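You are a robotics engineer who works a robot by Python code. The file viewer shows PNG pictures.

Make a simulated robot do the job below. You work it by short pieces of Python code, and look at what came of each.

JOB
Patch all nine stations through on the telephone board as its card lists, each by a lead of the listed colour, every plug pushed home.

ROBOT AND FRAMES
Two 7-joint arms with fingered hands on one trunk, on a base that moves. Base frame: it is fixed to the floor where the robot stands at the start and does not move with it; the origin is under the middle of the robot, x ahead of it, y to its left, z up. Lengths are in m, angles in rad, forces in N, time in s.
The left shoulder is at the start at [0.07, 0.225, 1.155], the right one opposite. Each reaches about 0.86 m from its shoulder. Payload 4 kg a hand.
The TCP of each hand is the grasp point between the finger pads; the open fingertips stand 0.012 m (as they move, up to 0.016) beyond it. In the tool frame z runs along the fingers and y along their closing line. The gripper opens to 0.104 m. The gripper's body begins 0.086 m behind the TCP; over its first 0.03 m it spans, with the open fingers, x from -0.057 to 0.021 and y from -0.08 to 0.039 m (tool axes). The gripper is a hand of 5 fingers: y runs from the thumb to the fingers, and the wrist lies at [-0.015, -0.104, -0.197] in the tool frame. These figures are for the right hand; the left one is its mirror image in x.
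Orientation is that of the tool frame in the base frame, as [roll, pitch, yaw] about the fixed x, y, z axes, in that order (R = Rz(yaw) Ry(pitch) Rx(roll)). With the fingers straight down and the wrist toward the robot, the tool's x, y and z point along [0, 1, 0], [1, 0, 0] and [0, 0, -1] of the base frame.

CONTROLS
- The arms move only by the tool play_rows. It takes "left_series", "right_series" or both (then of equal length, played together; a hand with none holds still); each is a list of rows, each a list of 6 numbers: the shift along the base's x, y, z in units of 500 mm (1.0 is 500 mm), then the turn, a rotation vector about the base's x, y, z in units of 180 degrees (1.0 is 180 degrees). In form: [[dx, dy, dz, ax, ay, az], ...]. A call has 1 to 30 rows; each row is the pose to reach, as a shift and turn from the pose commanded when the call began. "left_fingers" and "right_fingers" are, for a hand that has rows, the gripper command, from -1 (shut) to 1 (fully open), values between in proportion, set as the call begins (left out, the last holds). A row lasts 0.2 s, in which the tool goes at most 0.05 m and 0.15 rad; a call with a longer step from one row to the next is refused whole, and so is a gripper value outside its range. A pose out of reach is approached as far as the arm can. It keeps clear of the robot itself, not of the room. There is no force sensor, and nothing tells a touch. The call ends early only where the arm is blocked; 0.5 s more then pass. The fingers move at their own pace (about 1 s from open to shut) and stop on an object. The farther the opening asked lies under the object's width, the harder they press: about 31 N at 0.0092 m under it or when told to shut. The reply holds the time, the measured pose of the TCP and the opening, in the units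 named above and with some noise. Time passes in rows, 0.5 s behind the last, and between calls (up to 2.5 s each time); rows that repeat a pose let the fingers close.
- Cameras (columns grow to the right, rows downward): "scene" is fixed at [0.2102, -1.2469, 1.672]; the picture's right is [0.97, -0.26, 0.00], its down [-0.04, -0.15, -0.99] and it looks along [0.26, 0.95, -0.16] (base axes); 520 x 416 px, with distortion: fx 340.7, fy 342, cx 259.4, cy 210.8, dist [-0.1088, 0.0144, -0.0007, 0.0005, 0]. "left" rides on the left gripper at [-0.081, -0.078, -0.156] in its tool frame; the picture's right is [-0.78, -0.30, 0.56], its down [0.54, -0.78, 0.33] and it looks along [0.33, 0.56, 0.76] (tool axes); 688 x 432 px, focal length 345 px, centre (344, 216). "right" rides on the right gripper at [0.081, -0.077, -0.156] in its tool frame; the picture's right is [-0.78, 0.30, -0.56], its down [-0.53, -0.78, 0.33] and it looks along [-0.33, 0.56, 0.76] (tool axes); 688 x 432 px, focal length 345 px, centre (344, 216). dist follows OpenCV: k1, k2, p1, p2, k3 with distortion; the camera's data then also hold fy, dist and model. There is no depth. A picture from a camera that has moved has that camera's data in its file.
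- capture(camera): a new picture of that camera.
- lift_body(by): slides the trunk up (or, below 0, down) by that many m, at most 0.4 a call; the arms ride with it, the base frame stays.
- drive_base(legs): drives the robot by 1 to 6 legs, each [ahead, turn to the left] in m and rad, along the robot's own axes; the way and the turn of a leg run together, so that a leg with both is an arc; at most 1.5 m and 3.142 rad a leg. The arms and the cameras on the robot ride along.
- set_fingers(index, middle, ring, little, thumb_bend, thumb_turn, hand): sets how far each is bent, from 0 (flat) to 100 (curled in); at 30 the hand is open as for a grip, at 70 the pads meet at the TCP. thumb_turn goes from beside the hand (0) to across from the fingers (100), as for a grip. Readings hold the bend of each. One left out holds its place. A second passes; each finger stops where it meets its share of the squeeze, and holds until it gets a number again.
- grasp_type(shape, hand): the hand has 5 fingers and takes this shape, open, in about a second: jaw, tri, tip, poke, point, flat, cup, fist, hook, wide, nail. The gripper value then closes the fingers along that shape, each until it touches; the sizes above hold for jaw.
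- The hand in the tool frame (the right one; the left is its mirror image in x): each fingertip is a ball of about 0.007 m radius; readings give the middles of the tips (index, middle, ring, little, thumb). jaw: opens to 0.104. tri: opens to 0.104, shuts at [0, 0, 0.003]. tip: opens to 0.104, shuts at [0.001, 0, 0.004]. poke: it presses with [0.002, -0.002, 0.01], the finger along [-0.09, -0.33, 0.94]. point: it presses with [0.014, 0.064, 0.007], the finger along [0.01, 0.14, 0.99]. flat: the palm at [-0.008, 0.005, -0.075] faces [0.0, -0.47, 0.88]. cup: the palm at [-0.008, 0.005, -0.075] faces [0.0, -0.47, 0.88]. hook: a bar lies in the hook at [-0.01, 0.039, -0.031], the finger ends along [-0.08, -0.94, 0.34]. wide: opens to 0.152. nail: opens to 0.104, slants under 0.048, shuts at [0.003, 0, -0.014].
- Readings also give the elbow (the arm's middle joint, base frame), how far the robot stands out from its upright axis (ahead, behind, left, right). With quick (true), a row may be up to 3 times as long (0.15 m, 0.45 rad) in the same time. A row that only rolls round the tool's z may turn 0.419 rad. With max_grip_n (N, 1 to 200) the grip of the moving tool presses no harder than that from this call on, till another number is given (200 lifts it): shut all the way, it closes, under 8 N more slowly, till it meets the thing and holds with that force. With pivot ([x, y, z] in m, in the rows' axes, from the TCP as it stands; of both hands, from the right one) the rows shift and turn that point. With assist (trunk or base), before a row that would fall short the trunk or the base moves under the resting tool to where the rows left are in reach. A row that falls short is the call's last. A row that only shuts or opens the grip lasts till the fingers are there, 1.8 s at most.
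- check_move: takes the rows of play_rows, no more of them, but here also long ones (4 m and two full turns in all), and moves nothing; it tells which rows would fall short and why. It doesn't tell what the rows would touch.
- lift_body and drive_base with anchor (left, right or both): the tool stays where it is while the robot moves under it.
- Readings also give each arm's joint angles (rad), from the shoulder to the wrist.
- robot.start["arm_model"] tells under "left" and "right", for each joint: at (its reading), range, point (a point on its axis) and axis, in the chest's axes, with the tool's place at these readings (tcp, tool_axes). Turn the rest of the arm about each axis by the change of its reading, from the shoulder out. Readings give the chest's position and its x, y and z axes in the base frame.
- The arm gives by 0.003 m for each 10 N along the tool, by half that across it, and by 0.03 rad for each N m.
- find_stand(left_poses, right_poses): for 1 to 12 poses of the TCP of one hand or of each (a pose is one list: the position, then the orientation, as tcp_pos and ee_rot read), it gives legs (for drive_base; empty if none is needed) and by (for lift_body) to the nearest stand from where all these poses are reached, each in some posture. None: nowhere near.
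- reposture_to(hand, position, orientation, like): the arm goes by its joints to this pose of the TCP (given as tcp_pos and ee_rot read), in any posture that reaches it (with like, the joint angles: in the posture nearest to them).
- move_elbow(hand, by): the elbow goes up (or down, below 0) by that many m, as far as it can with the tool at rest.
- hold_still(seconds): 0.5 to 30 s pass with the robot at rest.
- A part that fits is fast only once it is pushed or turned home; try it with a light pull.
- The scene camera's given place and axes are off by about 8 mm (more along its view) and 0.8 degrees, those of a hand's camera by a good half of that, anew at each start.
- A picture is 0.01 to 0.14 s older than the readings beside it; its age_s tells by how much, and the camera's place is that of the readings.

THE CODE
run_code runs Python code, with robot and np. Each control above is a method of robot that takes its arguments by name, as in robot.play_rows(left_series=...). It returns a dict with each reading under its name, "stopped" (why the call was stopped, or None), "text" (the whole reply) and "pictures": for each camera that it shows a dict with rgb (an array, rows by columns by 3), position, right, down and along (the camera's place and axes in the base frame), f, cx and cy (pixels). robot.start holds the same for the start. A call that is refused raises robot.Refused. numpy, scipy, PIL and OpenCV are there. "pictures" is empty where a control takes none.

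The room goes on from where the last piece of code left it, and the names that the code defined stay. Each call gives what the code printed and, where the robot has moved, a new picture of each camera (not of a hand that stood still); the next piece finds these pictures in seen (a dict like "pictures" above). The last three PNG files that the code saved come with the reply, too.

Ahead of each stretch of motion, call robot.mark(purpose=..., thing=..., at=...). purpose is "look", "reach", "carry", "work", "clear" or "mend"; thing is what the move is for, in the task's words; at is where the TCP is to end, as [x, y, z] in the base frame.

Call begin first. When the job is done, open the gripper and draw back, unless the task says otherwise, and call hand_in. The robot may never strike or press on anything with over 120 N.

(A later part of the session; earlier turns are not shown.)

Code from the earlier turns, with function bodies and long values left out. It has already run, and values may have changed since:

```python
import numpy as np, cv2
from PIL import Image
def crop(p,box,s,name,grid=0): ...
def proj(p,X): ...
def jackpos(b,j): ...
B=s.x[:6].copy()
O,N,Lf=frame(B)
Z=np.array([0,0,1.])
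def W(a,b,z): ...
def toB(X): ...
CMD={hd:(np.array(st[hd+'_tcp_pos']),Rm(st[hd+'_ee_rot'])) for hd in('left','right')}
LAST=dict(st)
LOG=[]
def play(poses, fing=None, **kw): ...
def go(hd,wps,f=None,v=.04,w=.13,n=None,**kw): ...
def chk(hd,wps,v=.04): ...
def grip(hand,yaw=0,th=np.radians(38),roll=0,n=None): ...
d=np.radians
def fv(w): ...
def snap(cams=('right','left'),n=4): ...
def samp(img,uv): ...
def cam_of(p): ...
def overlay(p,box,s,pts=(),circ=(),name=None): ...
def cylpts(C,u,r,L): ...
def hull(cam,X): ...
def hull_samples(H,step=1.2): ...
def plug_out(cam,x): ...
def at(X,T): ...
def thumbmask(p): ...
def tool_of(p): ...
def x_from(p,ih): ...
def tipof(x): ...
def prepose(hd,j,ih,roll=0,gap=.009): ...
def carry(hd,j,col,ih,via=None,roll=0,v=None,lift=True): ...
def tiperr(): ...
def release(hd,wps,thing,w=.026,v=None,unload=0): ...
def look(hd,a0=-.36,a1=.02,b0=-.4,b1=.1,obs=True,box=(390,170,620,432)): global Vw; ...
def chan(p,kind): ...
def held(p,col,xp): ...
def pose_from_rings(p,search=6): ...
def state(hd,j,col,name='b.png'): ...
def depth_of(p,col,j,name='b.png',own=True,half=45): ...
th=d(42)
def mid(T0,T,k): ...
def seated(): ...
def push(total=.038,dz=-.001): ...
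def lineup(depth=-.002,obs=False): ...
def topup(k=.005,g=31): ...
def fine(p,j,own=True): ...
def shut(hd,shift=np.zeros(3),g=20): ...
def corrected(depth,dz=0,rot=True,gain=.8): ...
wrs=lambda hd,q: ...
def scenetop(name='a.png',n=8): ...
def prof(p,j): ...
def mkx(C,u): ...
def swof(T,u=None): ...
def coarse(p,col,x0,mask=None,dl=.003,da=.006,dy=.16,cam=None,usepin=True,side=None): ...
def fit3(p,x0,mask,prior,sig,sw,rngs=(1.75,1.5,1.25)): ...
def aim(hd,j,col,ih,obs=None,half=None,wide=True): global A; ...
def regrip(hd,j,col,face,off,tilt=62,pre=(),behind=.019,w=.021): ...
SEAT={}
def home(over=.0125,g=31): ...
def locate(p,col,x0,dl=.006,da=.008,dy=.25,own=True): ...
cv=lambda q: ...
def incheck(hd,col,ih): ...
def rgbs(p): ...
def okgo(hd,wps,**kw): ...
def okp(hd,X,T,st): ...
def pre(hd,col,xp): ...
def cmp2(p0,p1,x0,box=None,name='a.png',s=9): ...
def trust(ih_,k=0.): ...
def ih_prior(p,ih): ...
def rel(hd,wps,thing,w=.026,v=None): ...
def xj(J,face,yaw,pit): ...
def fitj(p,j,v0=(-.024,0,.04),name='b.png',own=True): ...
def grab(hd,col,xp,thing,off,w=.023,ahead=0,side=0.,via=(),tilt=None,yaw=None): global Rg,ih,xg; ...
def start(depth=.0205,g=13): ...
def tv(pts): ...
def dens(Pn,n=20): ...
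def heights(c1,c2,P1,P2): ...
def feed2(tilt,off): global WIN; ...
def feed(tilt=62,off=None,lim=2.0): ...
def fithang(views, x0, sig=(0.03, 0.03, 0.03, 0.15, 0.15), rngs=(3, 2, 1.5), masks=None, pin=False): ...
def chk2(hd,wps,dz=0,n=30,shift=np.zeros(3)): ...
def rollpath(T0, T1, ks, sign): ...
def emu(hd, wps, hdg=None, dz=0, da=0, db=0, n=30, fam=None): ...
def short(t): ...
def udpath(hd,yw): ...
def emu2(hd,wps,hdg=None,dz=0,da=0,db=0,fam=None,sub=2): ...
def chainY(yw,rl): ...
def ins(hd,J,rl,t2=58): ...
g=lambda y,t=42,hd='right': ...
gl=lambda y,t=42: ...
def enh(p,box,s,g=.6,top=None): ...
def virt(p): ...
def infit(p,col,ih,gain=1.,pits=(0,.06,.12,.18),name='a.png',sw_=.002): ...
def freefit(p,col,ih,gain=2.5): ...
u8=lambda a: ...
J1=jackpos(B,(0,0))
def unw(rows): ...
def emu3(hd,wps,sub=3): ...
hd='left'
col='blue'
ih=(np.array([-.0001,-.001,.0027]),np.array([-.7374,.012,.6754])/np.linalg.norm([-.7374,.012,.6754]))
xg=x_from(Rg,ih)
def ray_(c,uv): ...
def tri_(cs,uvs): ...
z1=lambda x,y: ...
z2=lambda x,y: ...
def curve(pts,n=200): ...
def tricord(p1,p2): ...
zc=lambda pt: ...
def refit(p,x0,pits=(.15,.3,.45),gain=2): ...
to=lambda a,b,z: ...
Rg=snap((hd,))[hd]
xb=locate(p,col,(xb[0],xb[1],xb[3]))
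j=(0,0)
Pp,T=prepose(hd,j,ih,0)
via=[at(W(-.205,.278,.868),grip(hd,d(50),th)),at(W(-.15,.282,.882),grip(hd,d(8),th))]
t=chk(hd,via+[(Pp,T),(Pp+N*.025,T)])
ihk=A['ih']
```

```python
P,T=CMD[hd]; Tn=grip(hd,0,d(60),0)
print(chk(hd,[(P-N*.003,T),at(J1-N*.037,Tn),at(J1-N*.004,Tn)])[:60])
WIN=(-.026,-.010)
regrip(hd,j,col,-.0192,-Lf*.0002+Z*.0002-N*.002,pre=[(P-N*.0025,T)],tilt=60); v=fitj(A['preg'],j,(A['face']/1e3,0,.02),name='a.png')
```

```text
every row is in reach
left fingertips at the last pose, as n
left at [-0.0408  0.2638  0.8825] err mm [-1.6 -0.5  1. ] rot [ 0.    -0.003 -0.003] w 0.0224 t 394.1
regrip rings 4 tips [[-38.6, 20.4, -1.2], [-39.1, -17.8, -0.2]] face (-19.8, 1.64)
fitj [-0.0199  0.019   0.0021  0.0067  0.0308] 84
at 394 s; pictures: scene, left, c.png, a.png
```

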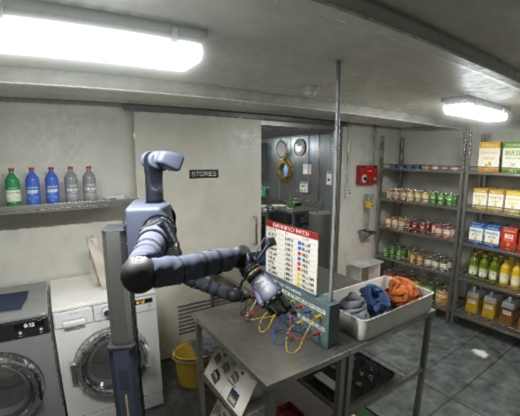

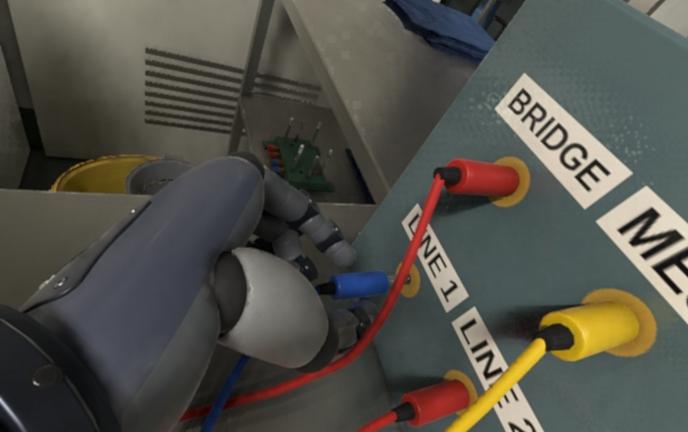

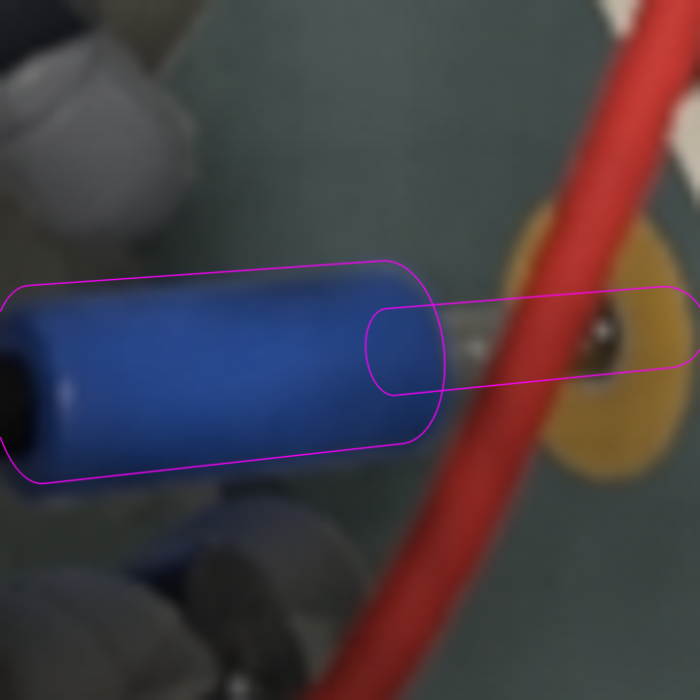

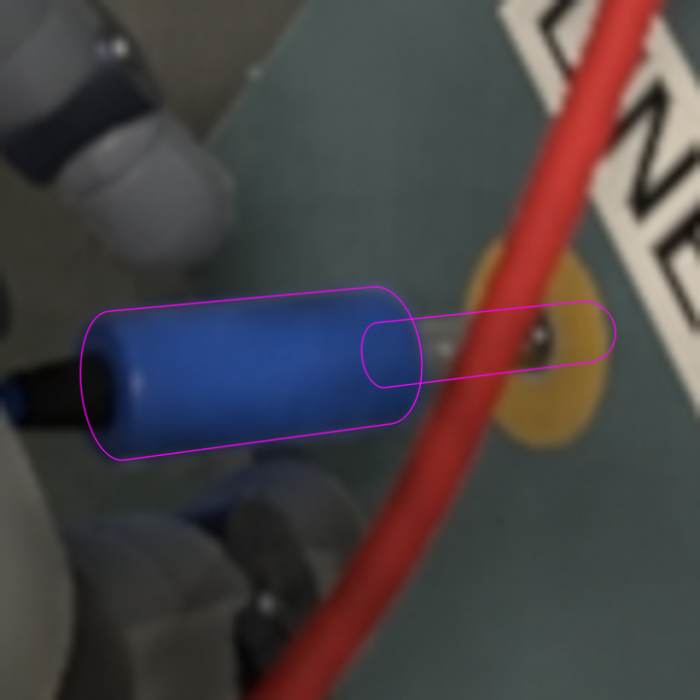

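```python
A['face']=-19.9; WIN=(-.012,.0005); A['tp']=A['tp']+[0,-.0014,0]; home()
```

```text
left at [-0.0284  0.2632  0.8828] err mm [-21.2  -1.1   3.5] rot [0.003 0.005 0.011] w 0.0054 t 397.0
rings 4 0.19 tips [[-25.0, 11.5, 1.5], [-30.7, -8.3, -3.8]] cmd-true [22.1 -0.6 -4.2] face [-3.    1.32]
fine (array([ -0.39, -30.79,   6.89,  -0.  ,  -0.  ]), 8)
at 397 s; pictures: scene, right, left, b.png
```

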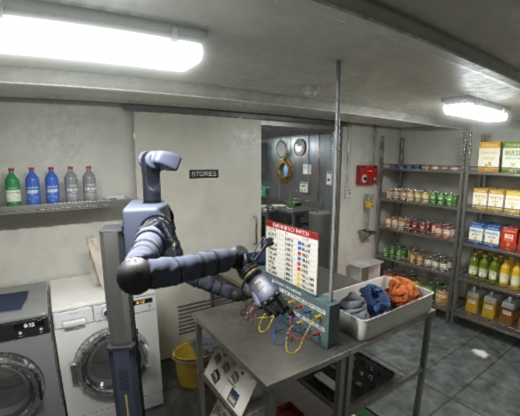

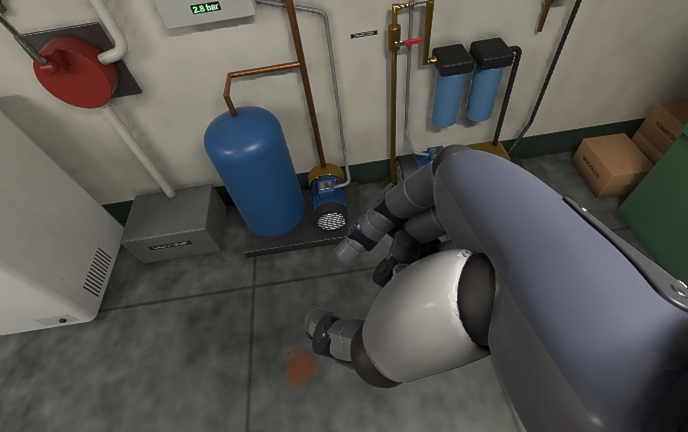

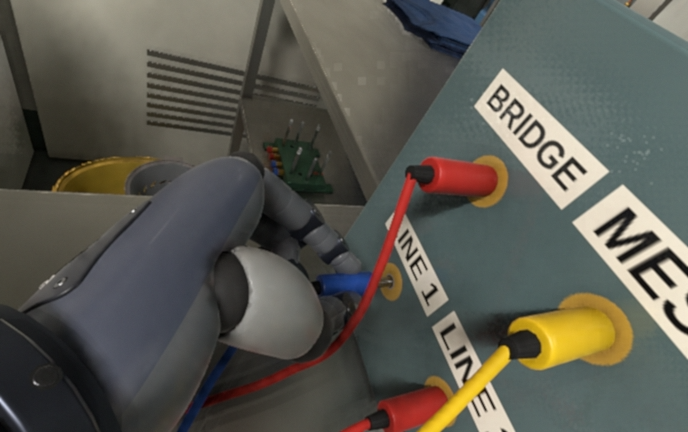

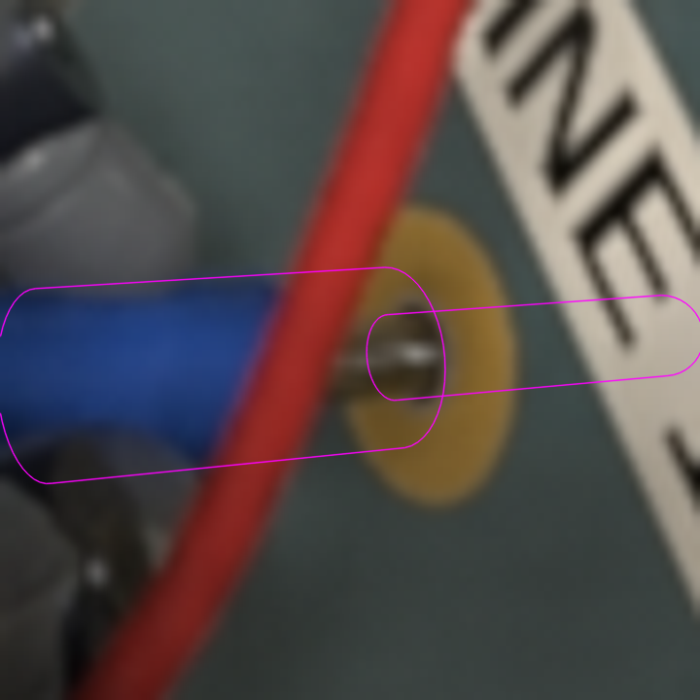

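```python
for r in LOG[-4:]: print(r['time_s'],r['left_tcp_pos'],r['left_ee_rot'],r['left_fingertips'][0],r['left_fingertips'][4],r['left_joint angles'],r['robot x, y, heading'],r['chest position'],r['chest axes'][0],r['right_tcp_pos'])
print(LOG[-1]['text'][-500:])
p=snap((hd,),n=8)[hd]; print(pose_from_rings(p)[1:]); v=fitj(p,j,(-.014,0,.0),name='a.png')
sc=snap(('scene',),n=8)['scene']; crop(sc,(200,250,330,360),9,'b.png')
for k_,pp in SEAT.items():
    if pp['cam']=='left': P_,T_=tool_of(pp); print(k_,((toB(pp['cmd'][0])-toB(P_))*1e3).round(1),pp['tips'][[0,4]].tolist())
```

```text
391.7 [0.636, 0.5841, 0.8837] [3.14, 0.724, -2.86] [-0.0017, 0.0102, 0.0046] [-0.0004, -0.0139, 0.0029] [0.161, 0.323, -0.33, 1.307, 2.55, 1.288, -0.562] [0.0918, 0.1827, -0.012] [0.0935, 0.1842, 1.4087] [0.9999, -0.011, -0.0002] [0.5404, -0.3687, 1.241]
393.1 [0.6531, 0.5895, 0.8836] [3.136, 0.712, -2.851] [-0.0009, 0.0074, 0.0039] [0.0011, -0.0142, 0.0026] [0.222, 0.307, -0.325, 1.232, 2.557, 1.276, -0.578] [0.0917, 0.1827, -0.012] [0.0915, 0.1838, 1.4092] [0.9999, -0.0107, 0.0013] [0.5382, -0.3675, 1.2409]
394.1 [0.645, 0.5828, 0.8825] [-3.14, 1.05, -2.822] [0.0004, 0.0189, 0.004] [-0.0003, -0.0193, 0.0031] [0.147, 0.276, -0.377, 1.15, 2.208, 1.166, -0.094] [0.0919, 0.1827, -0.012] [0.0939, 0.1835, 1.4087] [0.9999, -0.0112, 0.0002] [0.5382, -0.3677, 1.2418]
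397.0 [0.6569, 0.5862, 0.8828] [3.133, 1.043, -2.817] [-0.0014, 0.0101, 0.0043] [0.0061, -0.0097, 0.0018] [0.213, 0.255, -0.37, 1.054, 2.21, 1.143, -0.096] [0.0915, 0.1827, -0.012] [0.0853, 0.1794, 1.4093] [0.9999, -0.0105, 0.0066] [0.5308, -0.3721, 1.2398]
0554], [-0.0374, -0.0081, -0.0615], [-0.0003, -0.0204, 0.0031]]
right_joint angles: [1.988, 1.758, -2.049, 2.21, -2.597, 1.436, -0.677]
right_elbow: [0.1212, -0.369, 1.383]
left joints allow a turn about the tool's z of: [4.363, -3.316]
trunk travel left (down, up): [-0.904, 0.036]
robot x, y, heading: [0.0915, 0.1827, -0.012]
stands out: [0.575, 0.27, 0.437, 0.625]
chest position: [0.0853, 0.1794, 1.4093]
chest axes: [[0.9999, -0.0105, 0.0066], [0.0105, 0.9999, 0.0035], [-0.0066, -0.0035, 1.0]]
(array([-1.5, -0.5,  0.2,  0.2,  0.1, -0.5]), 0.17)
fitj [-0.0156  0.0549 -0.1005  0.0064  0.0325] 53
(0, 2) [11.4  1.6 -5.1] [[0.0005, 0.012, 0.0056], [0.0009, -0.0092, 0.0021]]
(0, 1) [11.7  0.3 -3.5] [[-0.0004, 0.0107, 0.0049], [0.002, -0.0102, 0.0014]]
(0, 3) [11.8  0.2 -4.5] [[-0.0013, 0.01, 0.0041], [0.0017, -0.0106, 0.002]]
(1, 3) [ 9.7  0.3 -5. ] [[-0.001, 0.0095, 0.0039], [0.0023, -0.0111, 0.002]]
(1, 0) [10.6 -0.4 -3. ] [[-0.0008, 0.0117, 0.0036], [0.0038, -0.011, 0.0017]]
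(1, 1) [11.7 -0.6 -5.8] [[-0.0018, 0.0078, 0.0047], [0.0039, -0.012, 0.0015]]
(1, 5) [11.8 -0.4 -2.9] [[-0.0012, 0.0102, 0.0054], [0.0022, -0.01, 0.0017]]
(1, 2) [12.1 -0.6 -2.9] [[-0.0013, 0.0097, 0.0041], [0.0011, -0.0108, 0.0021]]
(0, 0) [22.1 -0.6 -4.2] [[-0.0014, 0.0101, 0.0043], [0.0061, -0.0097, 0.0018]]
at 397 s; pictures: a.png, b.png
```

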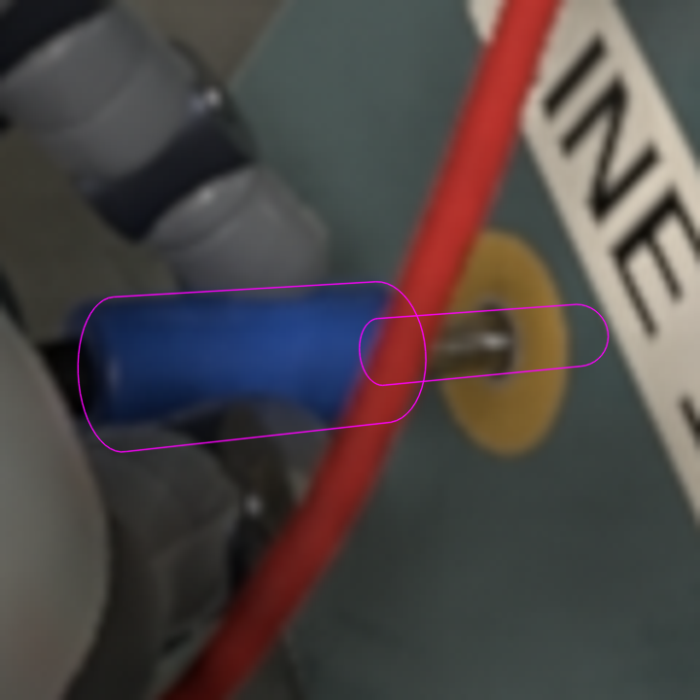

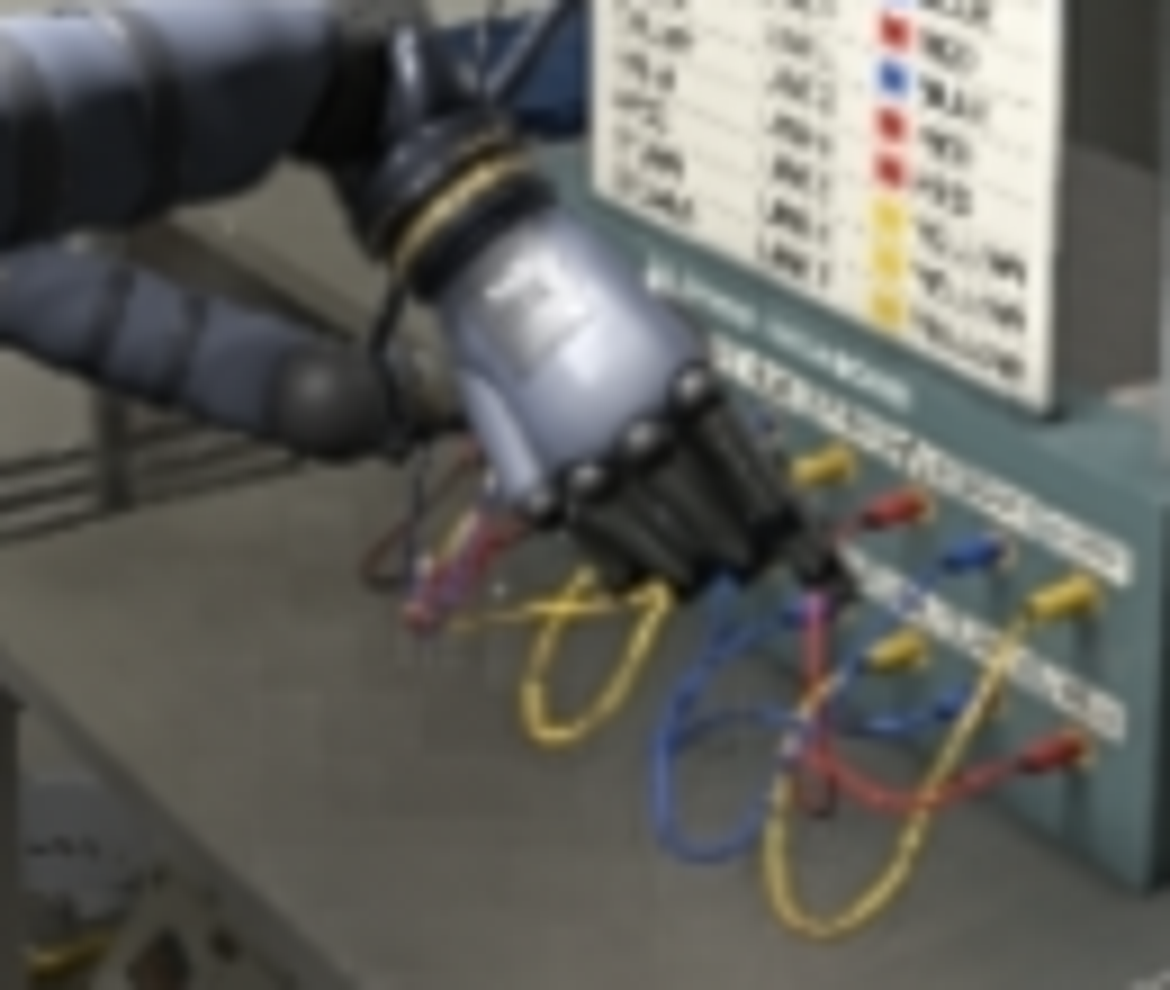

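```python
robot.mark(purpose='mend',thing='the blue plug in LINE 1',at=(J1-N*.037).tolist())
P,T=CMD[hd]; Pt=tool_of(p)[0]; e=Pt-P; P1=P+N*((e@N)+.003)+Z*(e[2]-.002)
go(hd,[(P1,T)],n=2)
WIN=(-.024,-.008)
regrip(hd,j,col,-.0156,-Lf*.0004+Z*.0008-N*.002,pre=[(P1-N*.001,T)],tilt=62,behind=.02); v=fitj(A['preg'],j,(A['face']/1e3,0,.0),name='a.png'); print(LAST['chest position'],LAST['chest axes'][0])
```

```text
left at [-0.0298  0.2638  0.8831] err mm [-3.5 -0.5  1.6] rot [ 0.003 -0.001  0.004] w 0.0049 t 397.9
left at [-0.0368  0.2654  0.88  ] err mm [-0.1  1.  -0.8] rot [ 0.002 -0.    -0.002] w 0.0232 t 399.4
regrip rings 4 tips [[-34.9, 20.7, -2.8], [-35.0, -16.3, -0.4]] face (-14.8, 2.12)
fitj [-0.0165  0.05   -0.0781  0.0065  0.0315] 88
[0.0939, 0.183, 1.4086] [0.9999, -0.0109, 0.0]
at 399 s; pictures: scene, right, left, c.png, a.png
```

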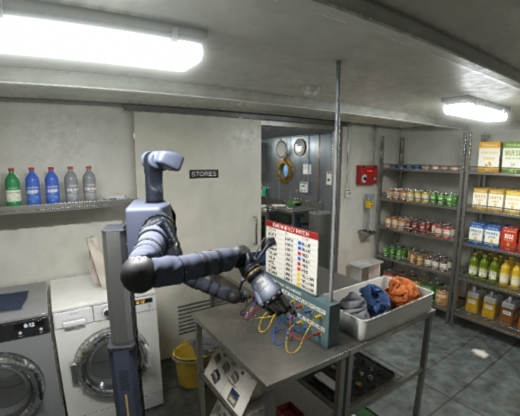

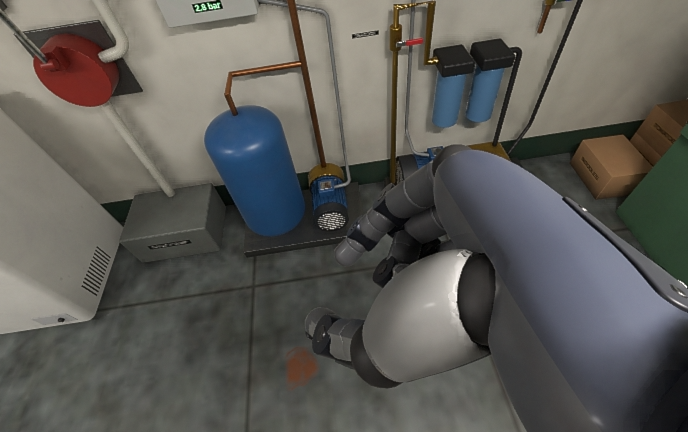

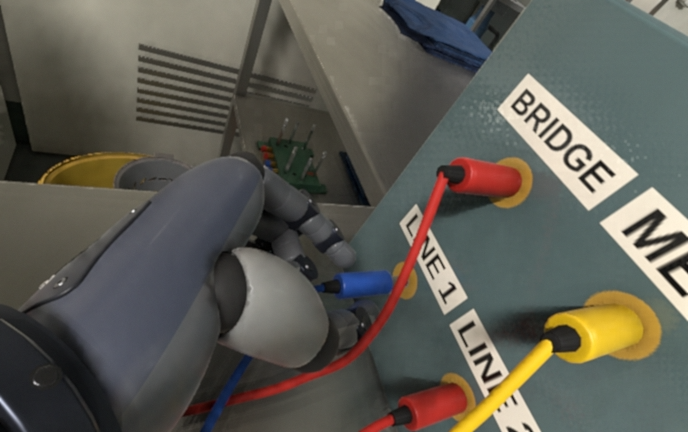

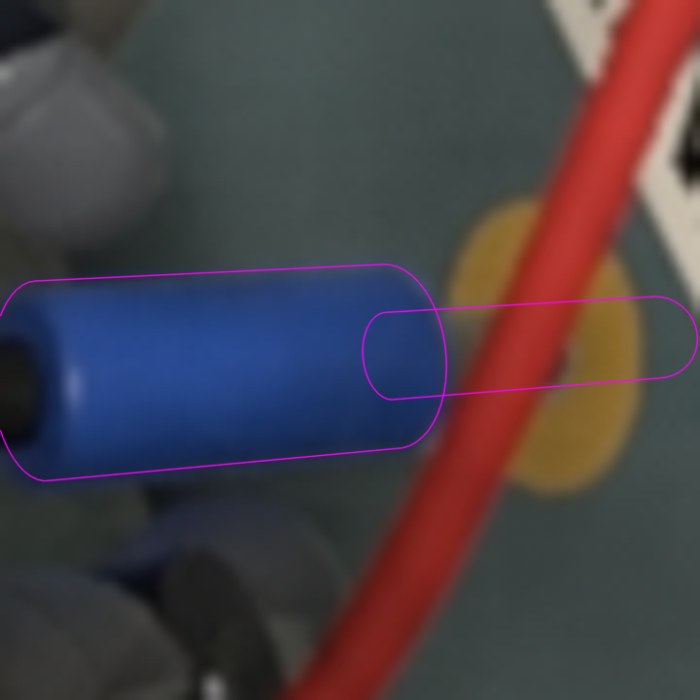

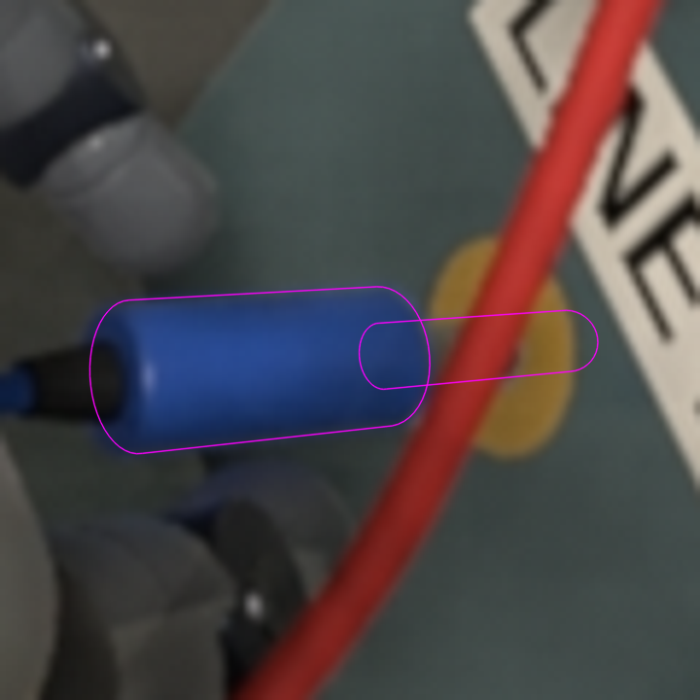

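```python
P,T=CMD[hd]; P0h=P.copy()
bz=lambda k:min(k,.007)*.28
robot.mark(purpose='work',thing='push the blue plug home in LINE 1',at=(P+N*.0145).tolist())
r=play({hd:[(P,T)]*2+[(P+N*k-Z*bz(k),T) for k in(.004,.008,.012,.016)]},{hd:-1},max_grip_n=31); print(r['left_fingertips'][0],r['left_fingertips'][4],r['chest position'])
WIN=(-.018,.0005); seated(); print(A['lag'])
```

```text
left at [-0.0324  0.2637  0.8813] err mm [-11.7  -0.7   2.5] rot [0.    0.    0.006] w 0.007 t 401.9
[-0.0012, 0.0107, 0.0038] [0.0033, -0.0111, 0.0022] [0.0875, 0.1824, 1.409]
rings 4 0.19 tips [[-30.5, 13.3, -1.4], [-33.9, -8.5, -4.6]] cmd-true [13.7 -1.7 -1.6] face [-3.4   1.41]
0.013659294629589315
at 402 s; pictures: scene, right, left, b.png
```

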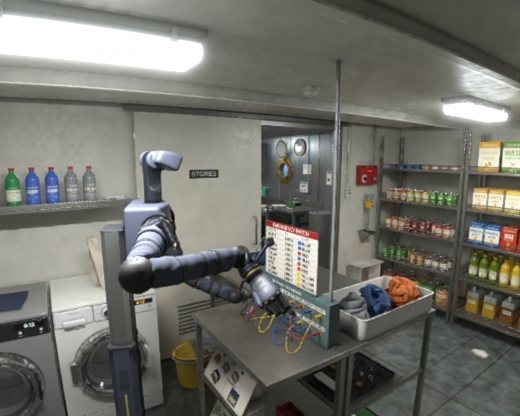

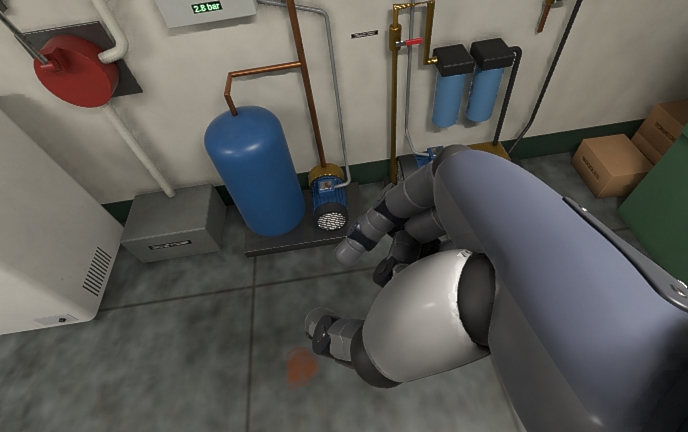

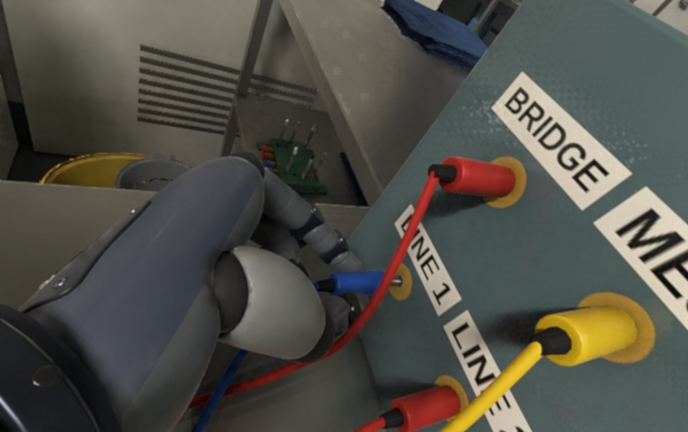

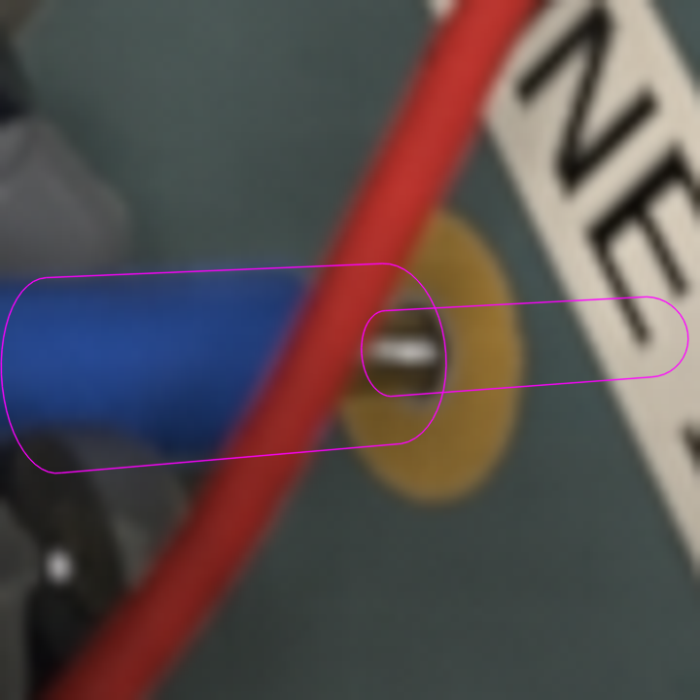

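```python
def face2(p,j,rng=(-.022,.001)):
    # depth from the barrel's rear edge and sides (the front edge may be hidden)
    Jb=toB(jackpos(B,j)); cam=cam_of(p); m=thumbmask(p); best=[]
    for f0 in np.arange(rng[0],rng[1],.0005):
        X=cylpts(W(f0-.0152,Jb[1],Jb[2]),N,.0069,.0304); pts,nn=hull_samples(hull(cam,X),.8)
        ax=proj(cam,W(0,Jb[1],Jb[2]))[0]-proj(cam,W(-.03,Jb[1],Jb[2]))[0]; ax/=np.linalg.norm(ax); k=nn@ax<-.5
        a=np.asarray(p['rgb'],float); bl=a[...,2]-a[...,0]
        best.append((np.mean(samp(bl,pts[k]-nn[k]*1.2)-samp(bl,pts[k]+nn[k]*1.2)),f0))
    return round(max(best)[1]*1e3,1)
print('before',face2(A['pin'],j),'free',face2(A['preg'],j))
P,T=CMD[hd]; r=play({hd:[(P-Z*.0013-Lf*.0004,T),(P-Z*.0026-Lf*.0008,T)]}); print(r['left_fingertips'][0],r['left_fingertips'][4],r['chest position'])
seated(); print(A['lag'],face2(A['pin'],j)); crop(A['pin'],(300,240,430,330),9,'a.png')
```

```text
before -9.5 free -10.5
left at [-0.0323  0.2638  0.8809] err mm [-11.6   0.1   4.7] rot [ 0.002 -0.001  0.005] w 0.007 t 402.4
[-0.0012, 0.0107, 0.0038] [0.0033, -0.0111, 0.0022] [0.0872, 0.1822, 1.409]
rings 4 0.24 tips [[-30.4, 13.4, -1.8], [-33.8, -8.4, -5.0]] cmd-true [13.6 -2.6 -3.8] face [-3.2   1.32]
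0.013556848343528898 -10.0
at 402 s; pictures: scene, b.png, a.png
```

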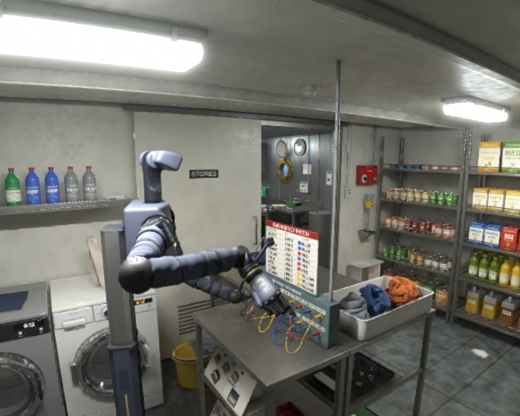

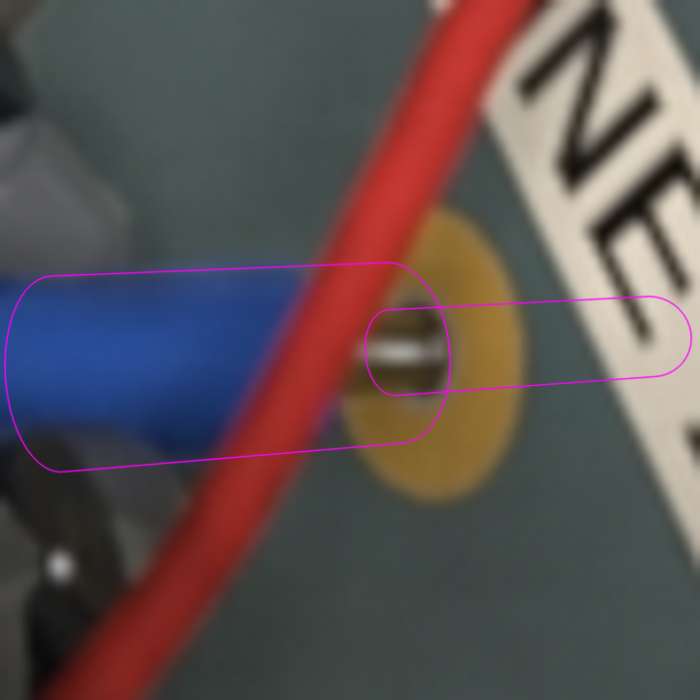

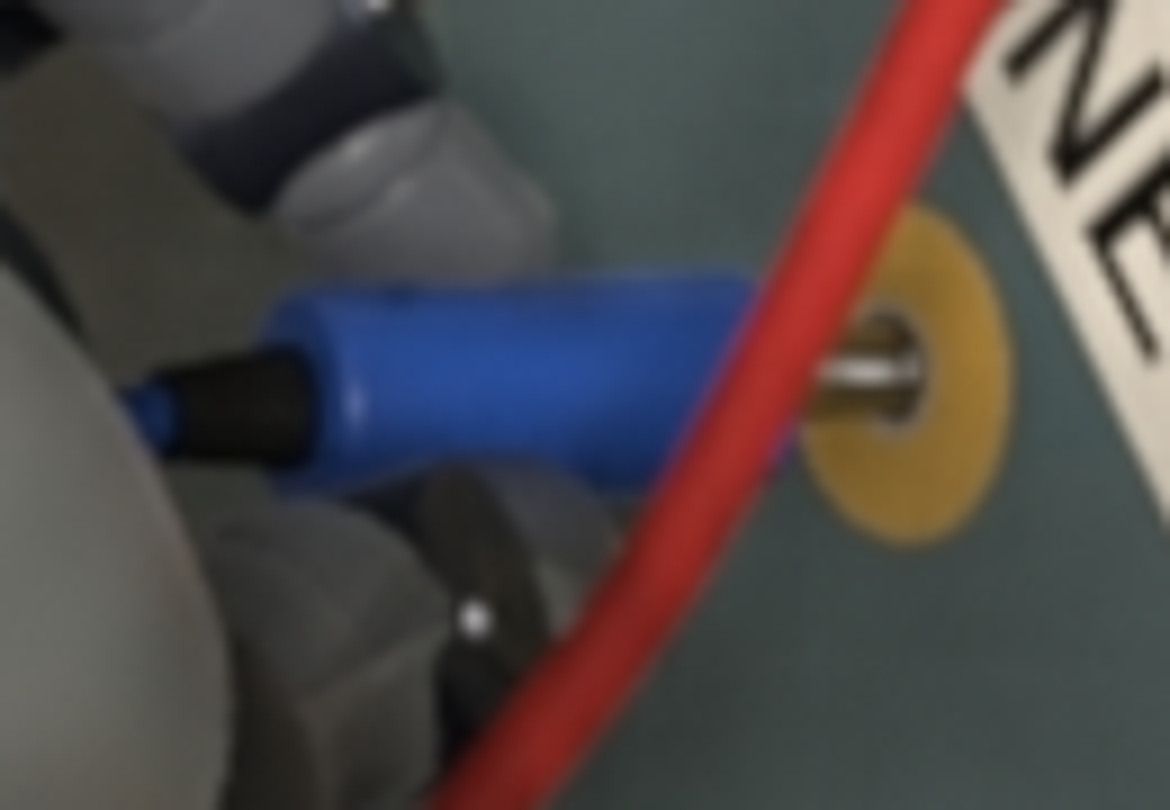

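```python
def lean(p,j,face,name=None):
    J=jackpos(B,j); cam=cam_of(p); los=J-N*.03-cam['position']; e=np.cross(los,N); e/=np.linalg.norm(e); e*=np.sign(e@Lf)
    a=np.asarray(p['rgb'],float); bl=(a[...,2]-a[...,0])/(a.sum(-1)+30); lum=a.mean(-1); out=[]
    for dd in(.004,.008,.024,.027):
        ts=np.arange(-.012,.0121,.0002); pr=np.mean([samp(bl,proj(cam,np.array([J+N*(face-dd+q)+e*t for t in ts]))) for q in(-.001,0,.001)],0)
        g=np.gradient(cv2.GaussianBlur(pr[None],(0,0),2)[0]); lo=ts[ts<-.003][np.argmax(g[ts<-.003])]; hi=ts[ts>.003][np.argmin(g[ts>.003])]; out.append((round(lo*1e3,1),round(hi*1e3,1)))
    return (e@Lf).round(2),e[2].round(2),out
print('free  ',lean(A['preg'],j,-.0148)); print('load1 ',lean(p,j,-.0148)); print('load3 ',lean(A['pin'],j,-.0145))
print('T3home',lean(SEAT[(1,2)],(1,2),-.0006))
r=robot.capture(camera='left'); print([k for k in r]); 
for r in LOG:
    if 'chest position' in r and (r['time_s']>355 and r['time_s']<360.5 or 297<r['time_s']<300.5 or r['time_s']>391): print(r['time_s'],r['chest position'],r['chest axes'][0],r['chest axes'][2],r['left_joint angles'],r['right_tcp_pos'])
ims=[]
for q in (A['preg'],p,A['pin']):
    c_=cam_of(q); ct=proj(c_,J1-N*.022)[0].astype(int); qq=dict(q); qq['rgb']=np.clip(np.asarray(q['rgb'],float)*1.5,0,255)
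    ims.append(overlay(qq,(ct[0]-65,ct[1]-25,ct[0]+55,ct[1]+25),10,circ=plug_out(c_,xj(J1,-.0148,0,0))))
Image.fromarray(np.vstack(ims)).save('a.png')
```

```text
free   (np.float64(0.89), np.float64(0.46), [(np.float64(-6.8), np.float64(6.2)), (np.float64(-6.8), np.float64(6.4)), (np.float64(-7.2), np.float64(6.6)), (np.float64(-7.2), np.float64(6.4))])
load1  (np.float64(0.89), np.float64(0.46), [(np.float64(-5.4), np.float64(6.4)), (np.float64(-5.4), np.float64(5.8)), (np.float64(-4.4), np.float64(6.4)), (np.float64(-4.6), np.float64(6.4))])
load3  (np.float64(0.88), np.float64(0.47), [(np.float64(-4.8), np.float64(6.8)), (np.float64(-6.6), np.float64(6.6)), (np.float64(-3.8), np.float64(6.8)), (np.float64(-4.4), np.float64(6.8))])
T3home (np.float64(0.89), np.float64(0.46), [(np.float64(-6.6), np.float64(6.4)), (np.float64(-5.6), np.float64(6.8)), (np.float64(-3.4), np.float64(6.8)), (np.float64(-4.0), np.float64(6.8))])
['stopped', 'text', 'taken', 'pictures']
297.4 [0.0931, 0.1831, 1.3097] [0.9999, -0.0111, 0.0002] [-0.0002, -0.0004, 1.0] [0.714, -0.134, -0.874, 1.014, -0.623, -1.78, 3.018] [0.5386, -0.3668, 1.1403]
299.7 [0.0883, 0.183, 1.3079] [0.9999, -0.011, 0.0038] [-0.0038, -0.0011, 1.0] [0.756, -0.182, -0.785, 0.881, -0.672, -1.688, 3.011] [0.5353, -0.3677, 1.1419]
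300.2 [0.0945, 0.1831, 1.3082] [0.9999, -0.0108, -0.0005] [0.0005, -0.0002, 1.0] [0.737, -0.171, -0.789, 0.929, -0.682, -1.705, 3.0] [0.5388, -0.3672, 1.1413]
355.9 [0.0924, 0.1839, 1.3078] [0.9999, -0.0109, 0.0004] [-0.0005, -0.0005, 1.0] [0.424, 0.065, -0.337, 1.555, -0.747, -1.761, 2.225] [0.539, -0.3677, 1.1408]
357.0 [0.0937, 0.1851, 1.3082] [0.9999, -0.0111, -0.0001] [0.0001, -0.0002, 1.0] [0.278, 0.113, -0.436, 1.592, -0.946, -1.583, 2.581] [0.5397, -0.3675, 1.141]
359.5 [0.0885, 0.182, 1.309] [0.9999, -0.0109, 0.0041] [-0.0041, -0.0016, 1.0] [0.333, 0.103, -0.415, 1.511, -0.929, -1.553, 2.585] [0.5339, -0.3695, 1.1419]
360.0 [0.0923, 0.1837, 1.3085] [0.9999, -0.0111, 0.0005] [-0.0005, -0.0004, 1.0] [0.319, 0.105, -0.415, 1.538, -0.935, -1.557, 2.58] [0.539, -0.3672, 1.1387]
391.7 [0.0935, 0.1842, 1.4087] [0.9999, -0.011, -0.0002] [0.0002, -0.0002, 1.0] [0.161, 0.323, -0.33, 1.307, 2.55, 1.288, -0.562] [0.5404, -0.3687, 1.241]
393.1 [0.0915, 0.1838, 1.4092] [0.9999, -0.0107, 0.0013] [-0.0013, -0.0007, 1.0] [0.222, 0.307, -0.325, 1.232, 2.557, 1.276, -0.578] [0.5382, -0.3675, 1.2409]
394.1 [0.0939, 0.1835, 1.4087] [0.9999, -0.0112, 0.0002] [-0.0002, -0.0003, 1.0] [0.147, 0.276, -0.377, 1.15, 2.208, 1.166, -0.094] [0.5382, -0.3677, 1.2418]
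397.0 [0.0853, 0.1794, 1.4093] [0.9999, -0.0105, 0.0066] [-0.0066, -0.0035, 1.0] [0.213, 0.255, -0.37, 1.054, 2.21, 1.143, -0.096] [0.5308, -0.3721, 1.2398]
397.9 [0.0916, 0.1822, 1.4091] [0.9999, -0.0119, 0.0015] [-0.0015, -0.0009, 1.0] [0.182, 0.262, -0.361, 1.103, 2.199, 1.15, -0.098] [0.538, -0.3686, 1.2404]
399.4 [0.0939, 0.183, 1.4086] [0.9999, -0.0109, 0.0] [0.0, -0.0003, 1.0] [0.162, 0.274, -0.394, 1.105, 2.175, 1.157, -0.028] [0.5387, -0.3673, 1.2399]
401.9 [0.0875, 0.1824, 1.409] [0.9999, -0.0105, 0.0037] [-0.0038, -0.002, 1.0] [0.19, 0.264, -0.391, 1.061, 2.175, 1.147, -0.024] [0.5352, -0.3691, 1.2411]
402.4 [0.0872, 0.1822, 1.409] [0.9999, -0.0109, 0.0041] [-0.0042, -0.0021, 1.0] [0.192, 0.262, -0.391, 1.054, 2.169, 1.145, -0.019] [0.5347, -0.3694, 1.2412]
at 402 s; pictures: a.png
```

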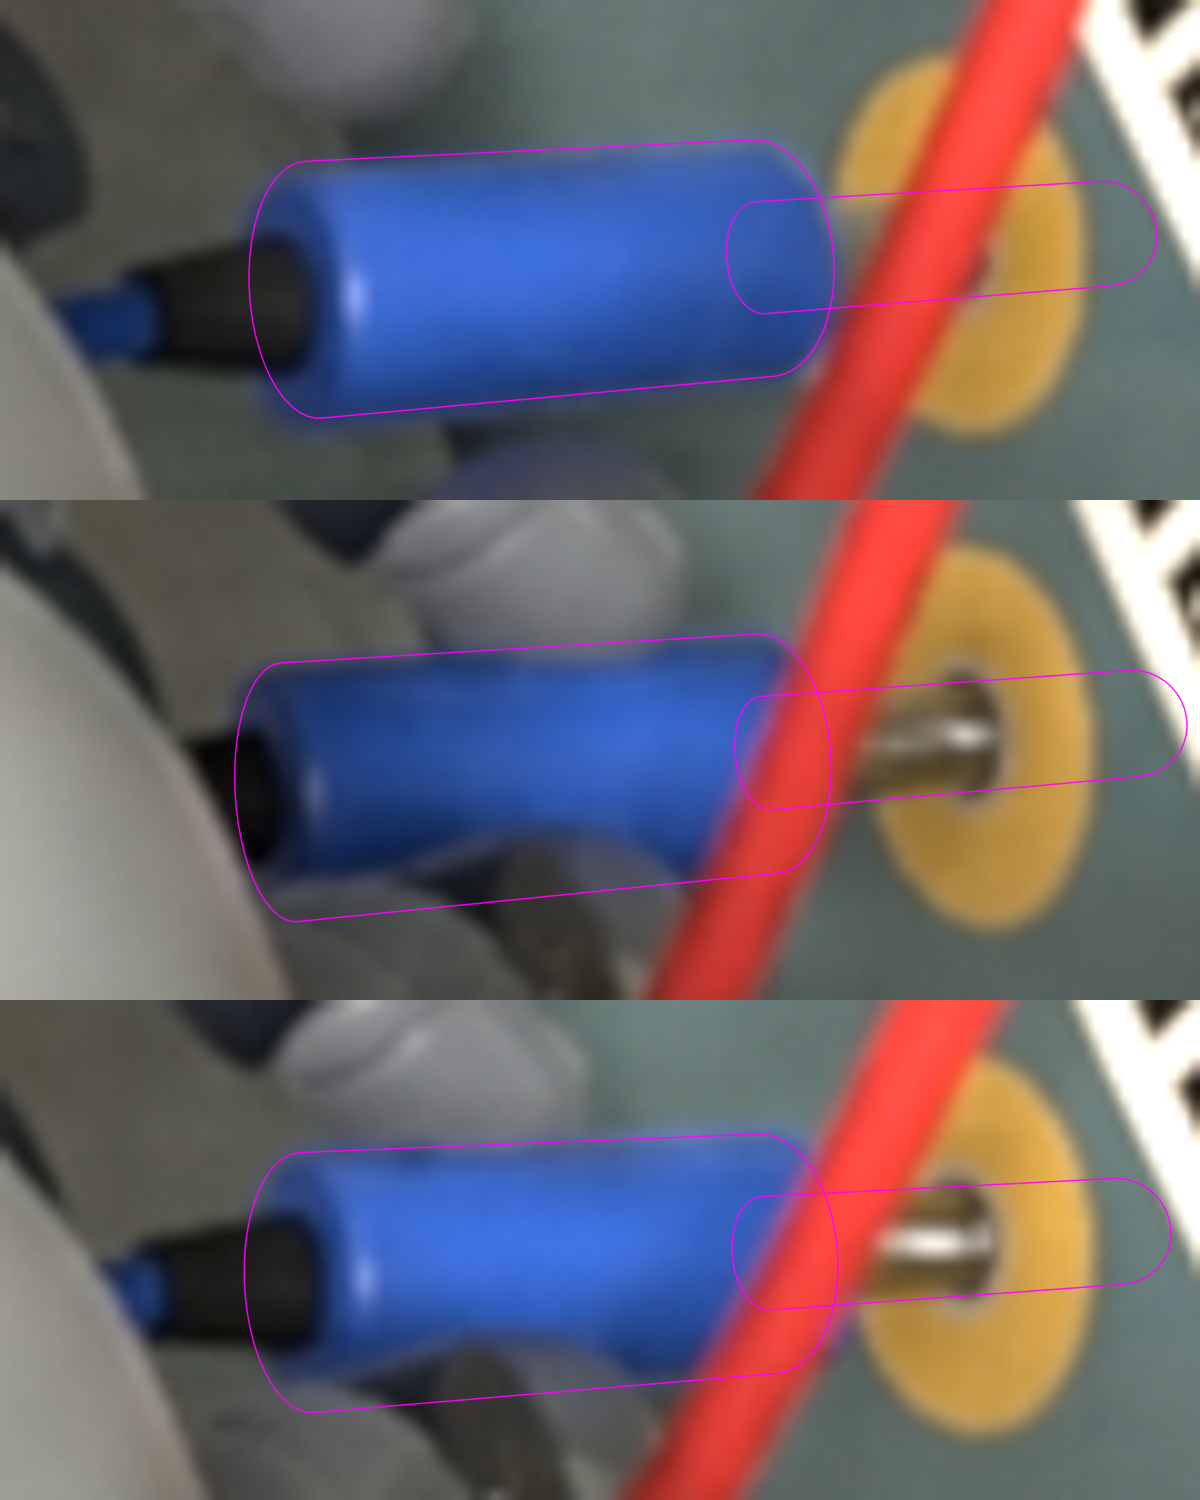

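```python
def loads(r=None):
    z=np.array((r or LAST)['chest axes'][2]); return ((-z[0])/1.6e-4).round(1),((-z[1]-.0003)/1.6e-4).round(1)
P,T=CMD[hd]; r=play({hd:[(P+Z*.001*k-Lf*.0015*k,T) for k in(1,2)]}); print(r['left_fingertips'][0],r['left_fingertips'][4],loads())
seated(); print(A['lag']); crop(A['pin'],(300,240,430,330),9,'a.png')
```

```text
left at [-0.0328  0.2654  0.8798] err mm [-12.1   4.8   1.6] rot [ 0.002 -0.     0.009] w 0.007 t 403.1
[-0.0014, 0.0112, 0.0039] [0.0033, -0.0111, 0.0022] (np.float64(24.4), np.float64(6.2))
rings 4 0.14 tips [[-30.0, 12.8, -1.6], [-33.5, -9.5, -5.0]] cmd-true [13.3 -4.5 -1.9] face [-3.4   1.49]
0.013320773594116798
at 403 s; pictures: scene, b.png, a.png
```

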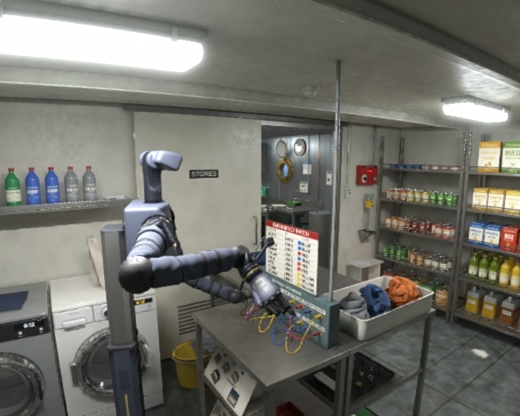

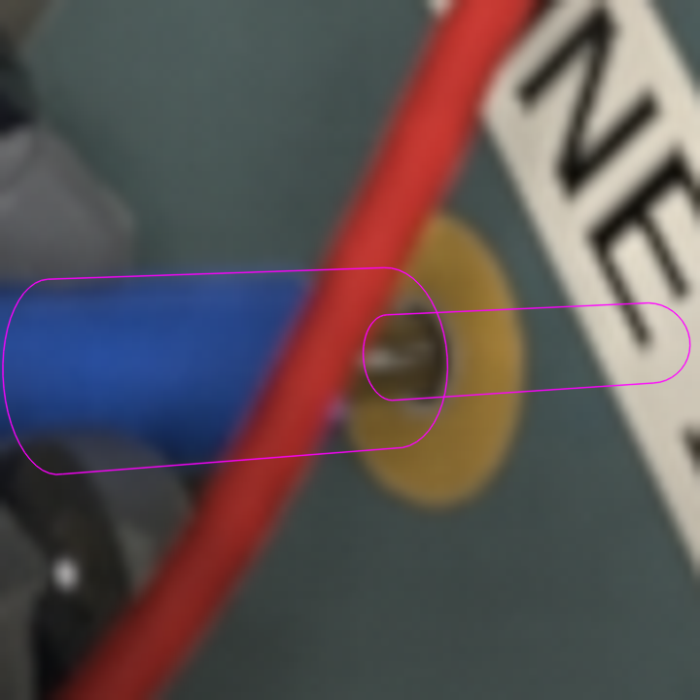

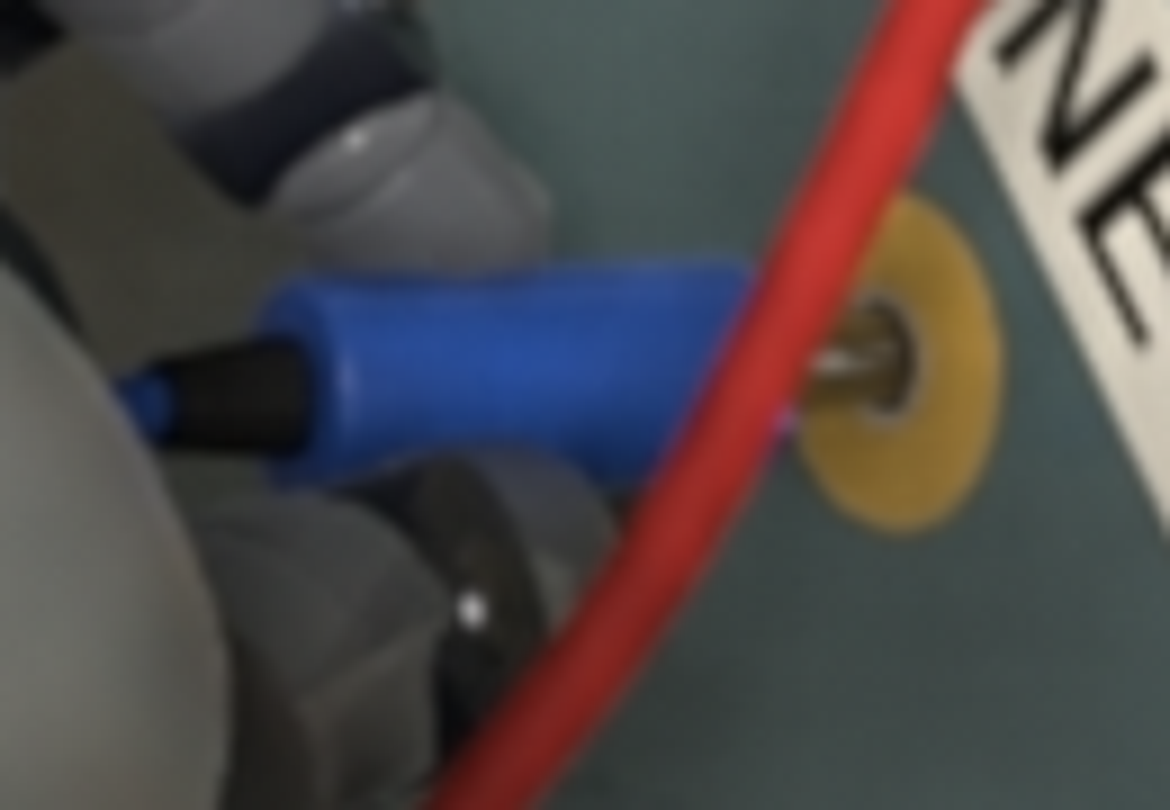

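```python
P,T=CMD[hd]; r=play({hd:[(P+N*a_/1e3+Lf*l_/1e3+Z*z_/1e3,T) for a_,l_,z_ in[(1.5,.3,1.5),(3,.5,3),(3,1.2,4.5),(3,2,3)]]}); print(r['left_fingertips'][0],r['left_fingertips'][4],loads())
seated(); print(A['lag']); crop(A['pin'],(300,240,430,330),9,'a.png')
```

```text
left at [-0.0243  0.2644  0.881 ] err mm [-6.6  1.7 -0.2] rot [0.005 0.003 0.006] w 0.007 t 403.9
[-0.0014, 0.0112, 0.0039] [0.0033, -0.0111, 0.0022] (np.float64(10.0), np.float64(0.6))
rings 4 0.23 tips [[-21.2, 13.0, -0.2], [-24.8, -9.3, -3.6]] cmd-true [ 7.6 -2.7 -0.3] face [-3.2   2.25]
0.007585901978902224
at 404 s; pictures: scene, left, b.png, a.png
```

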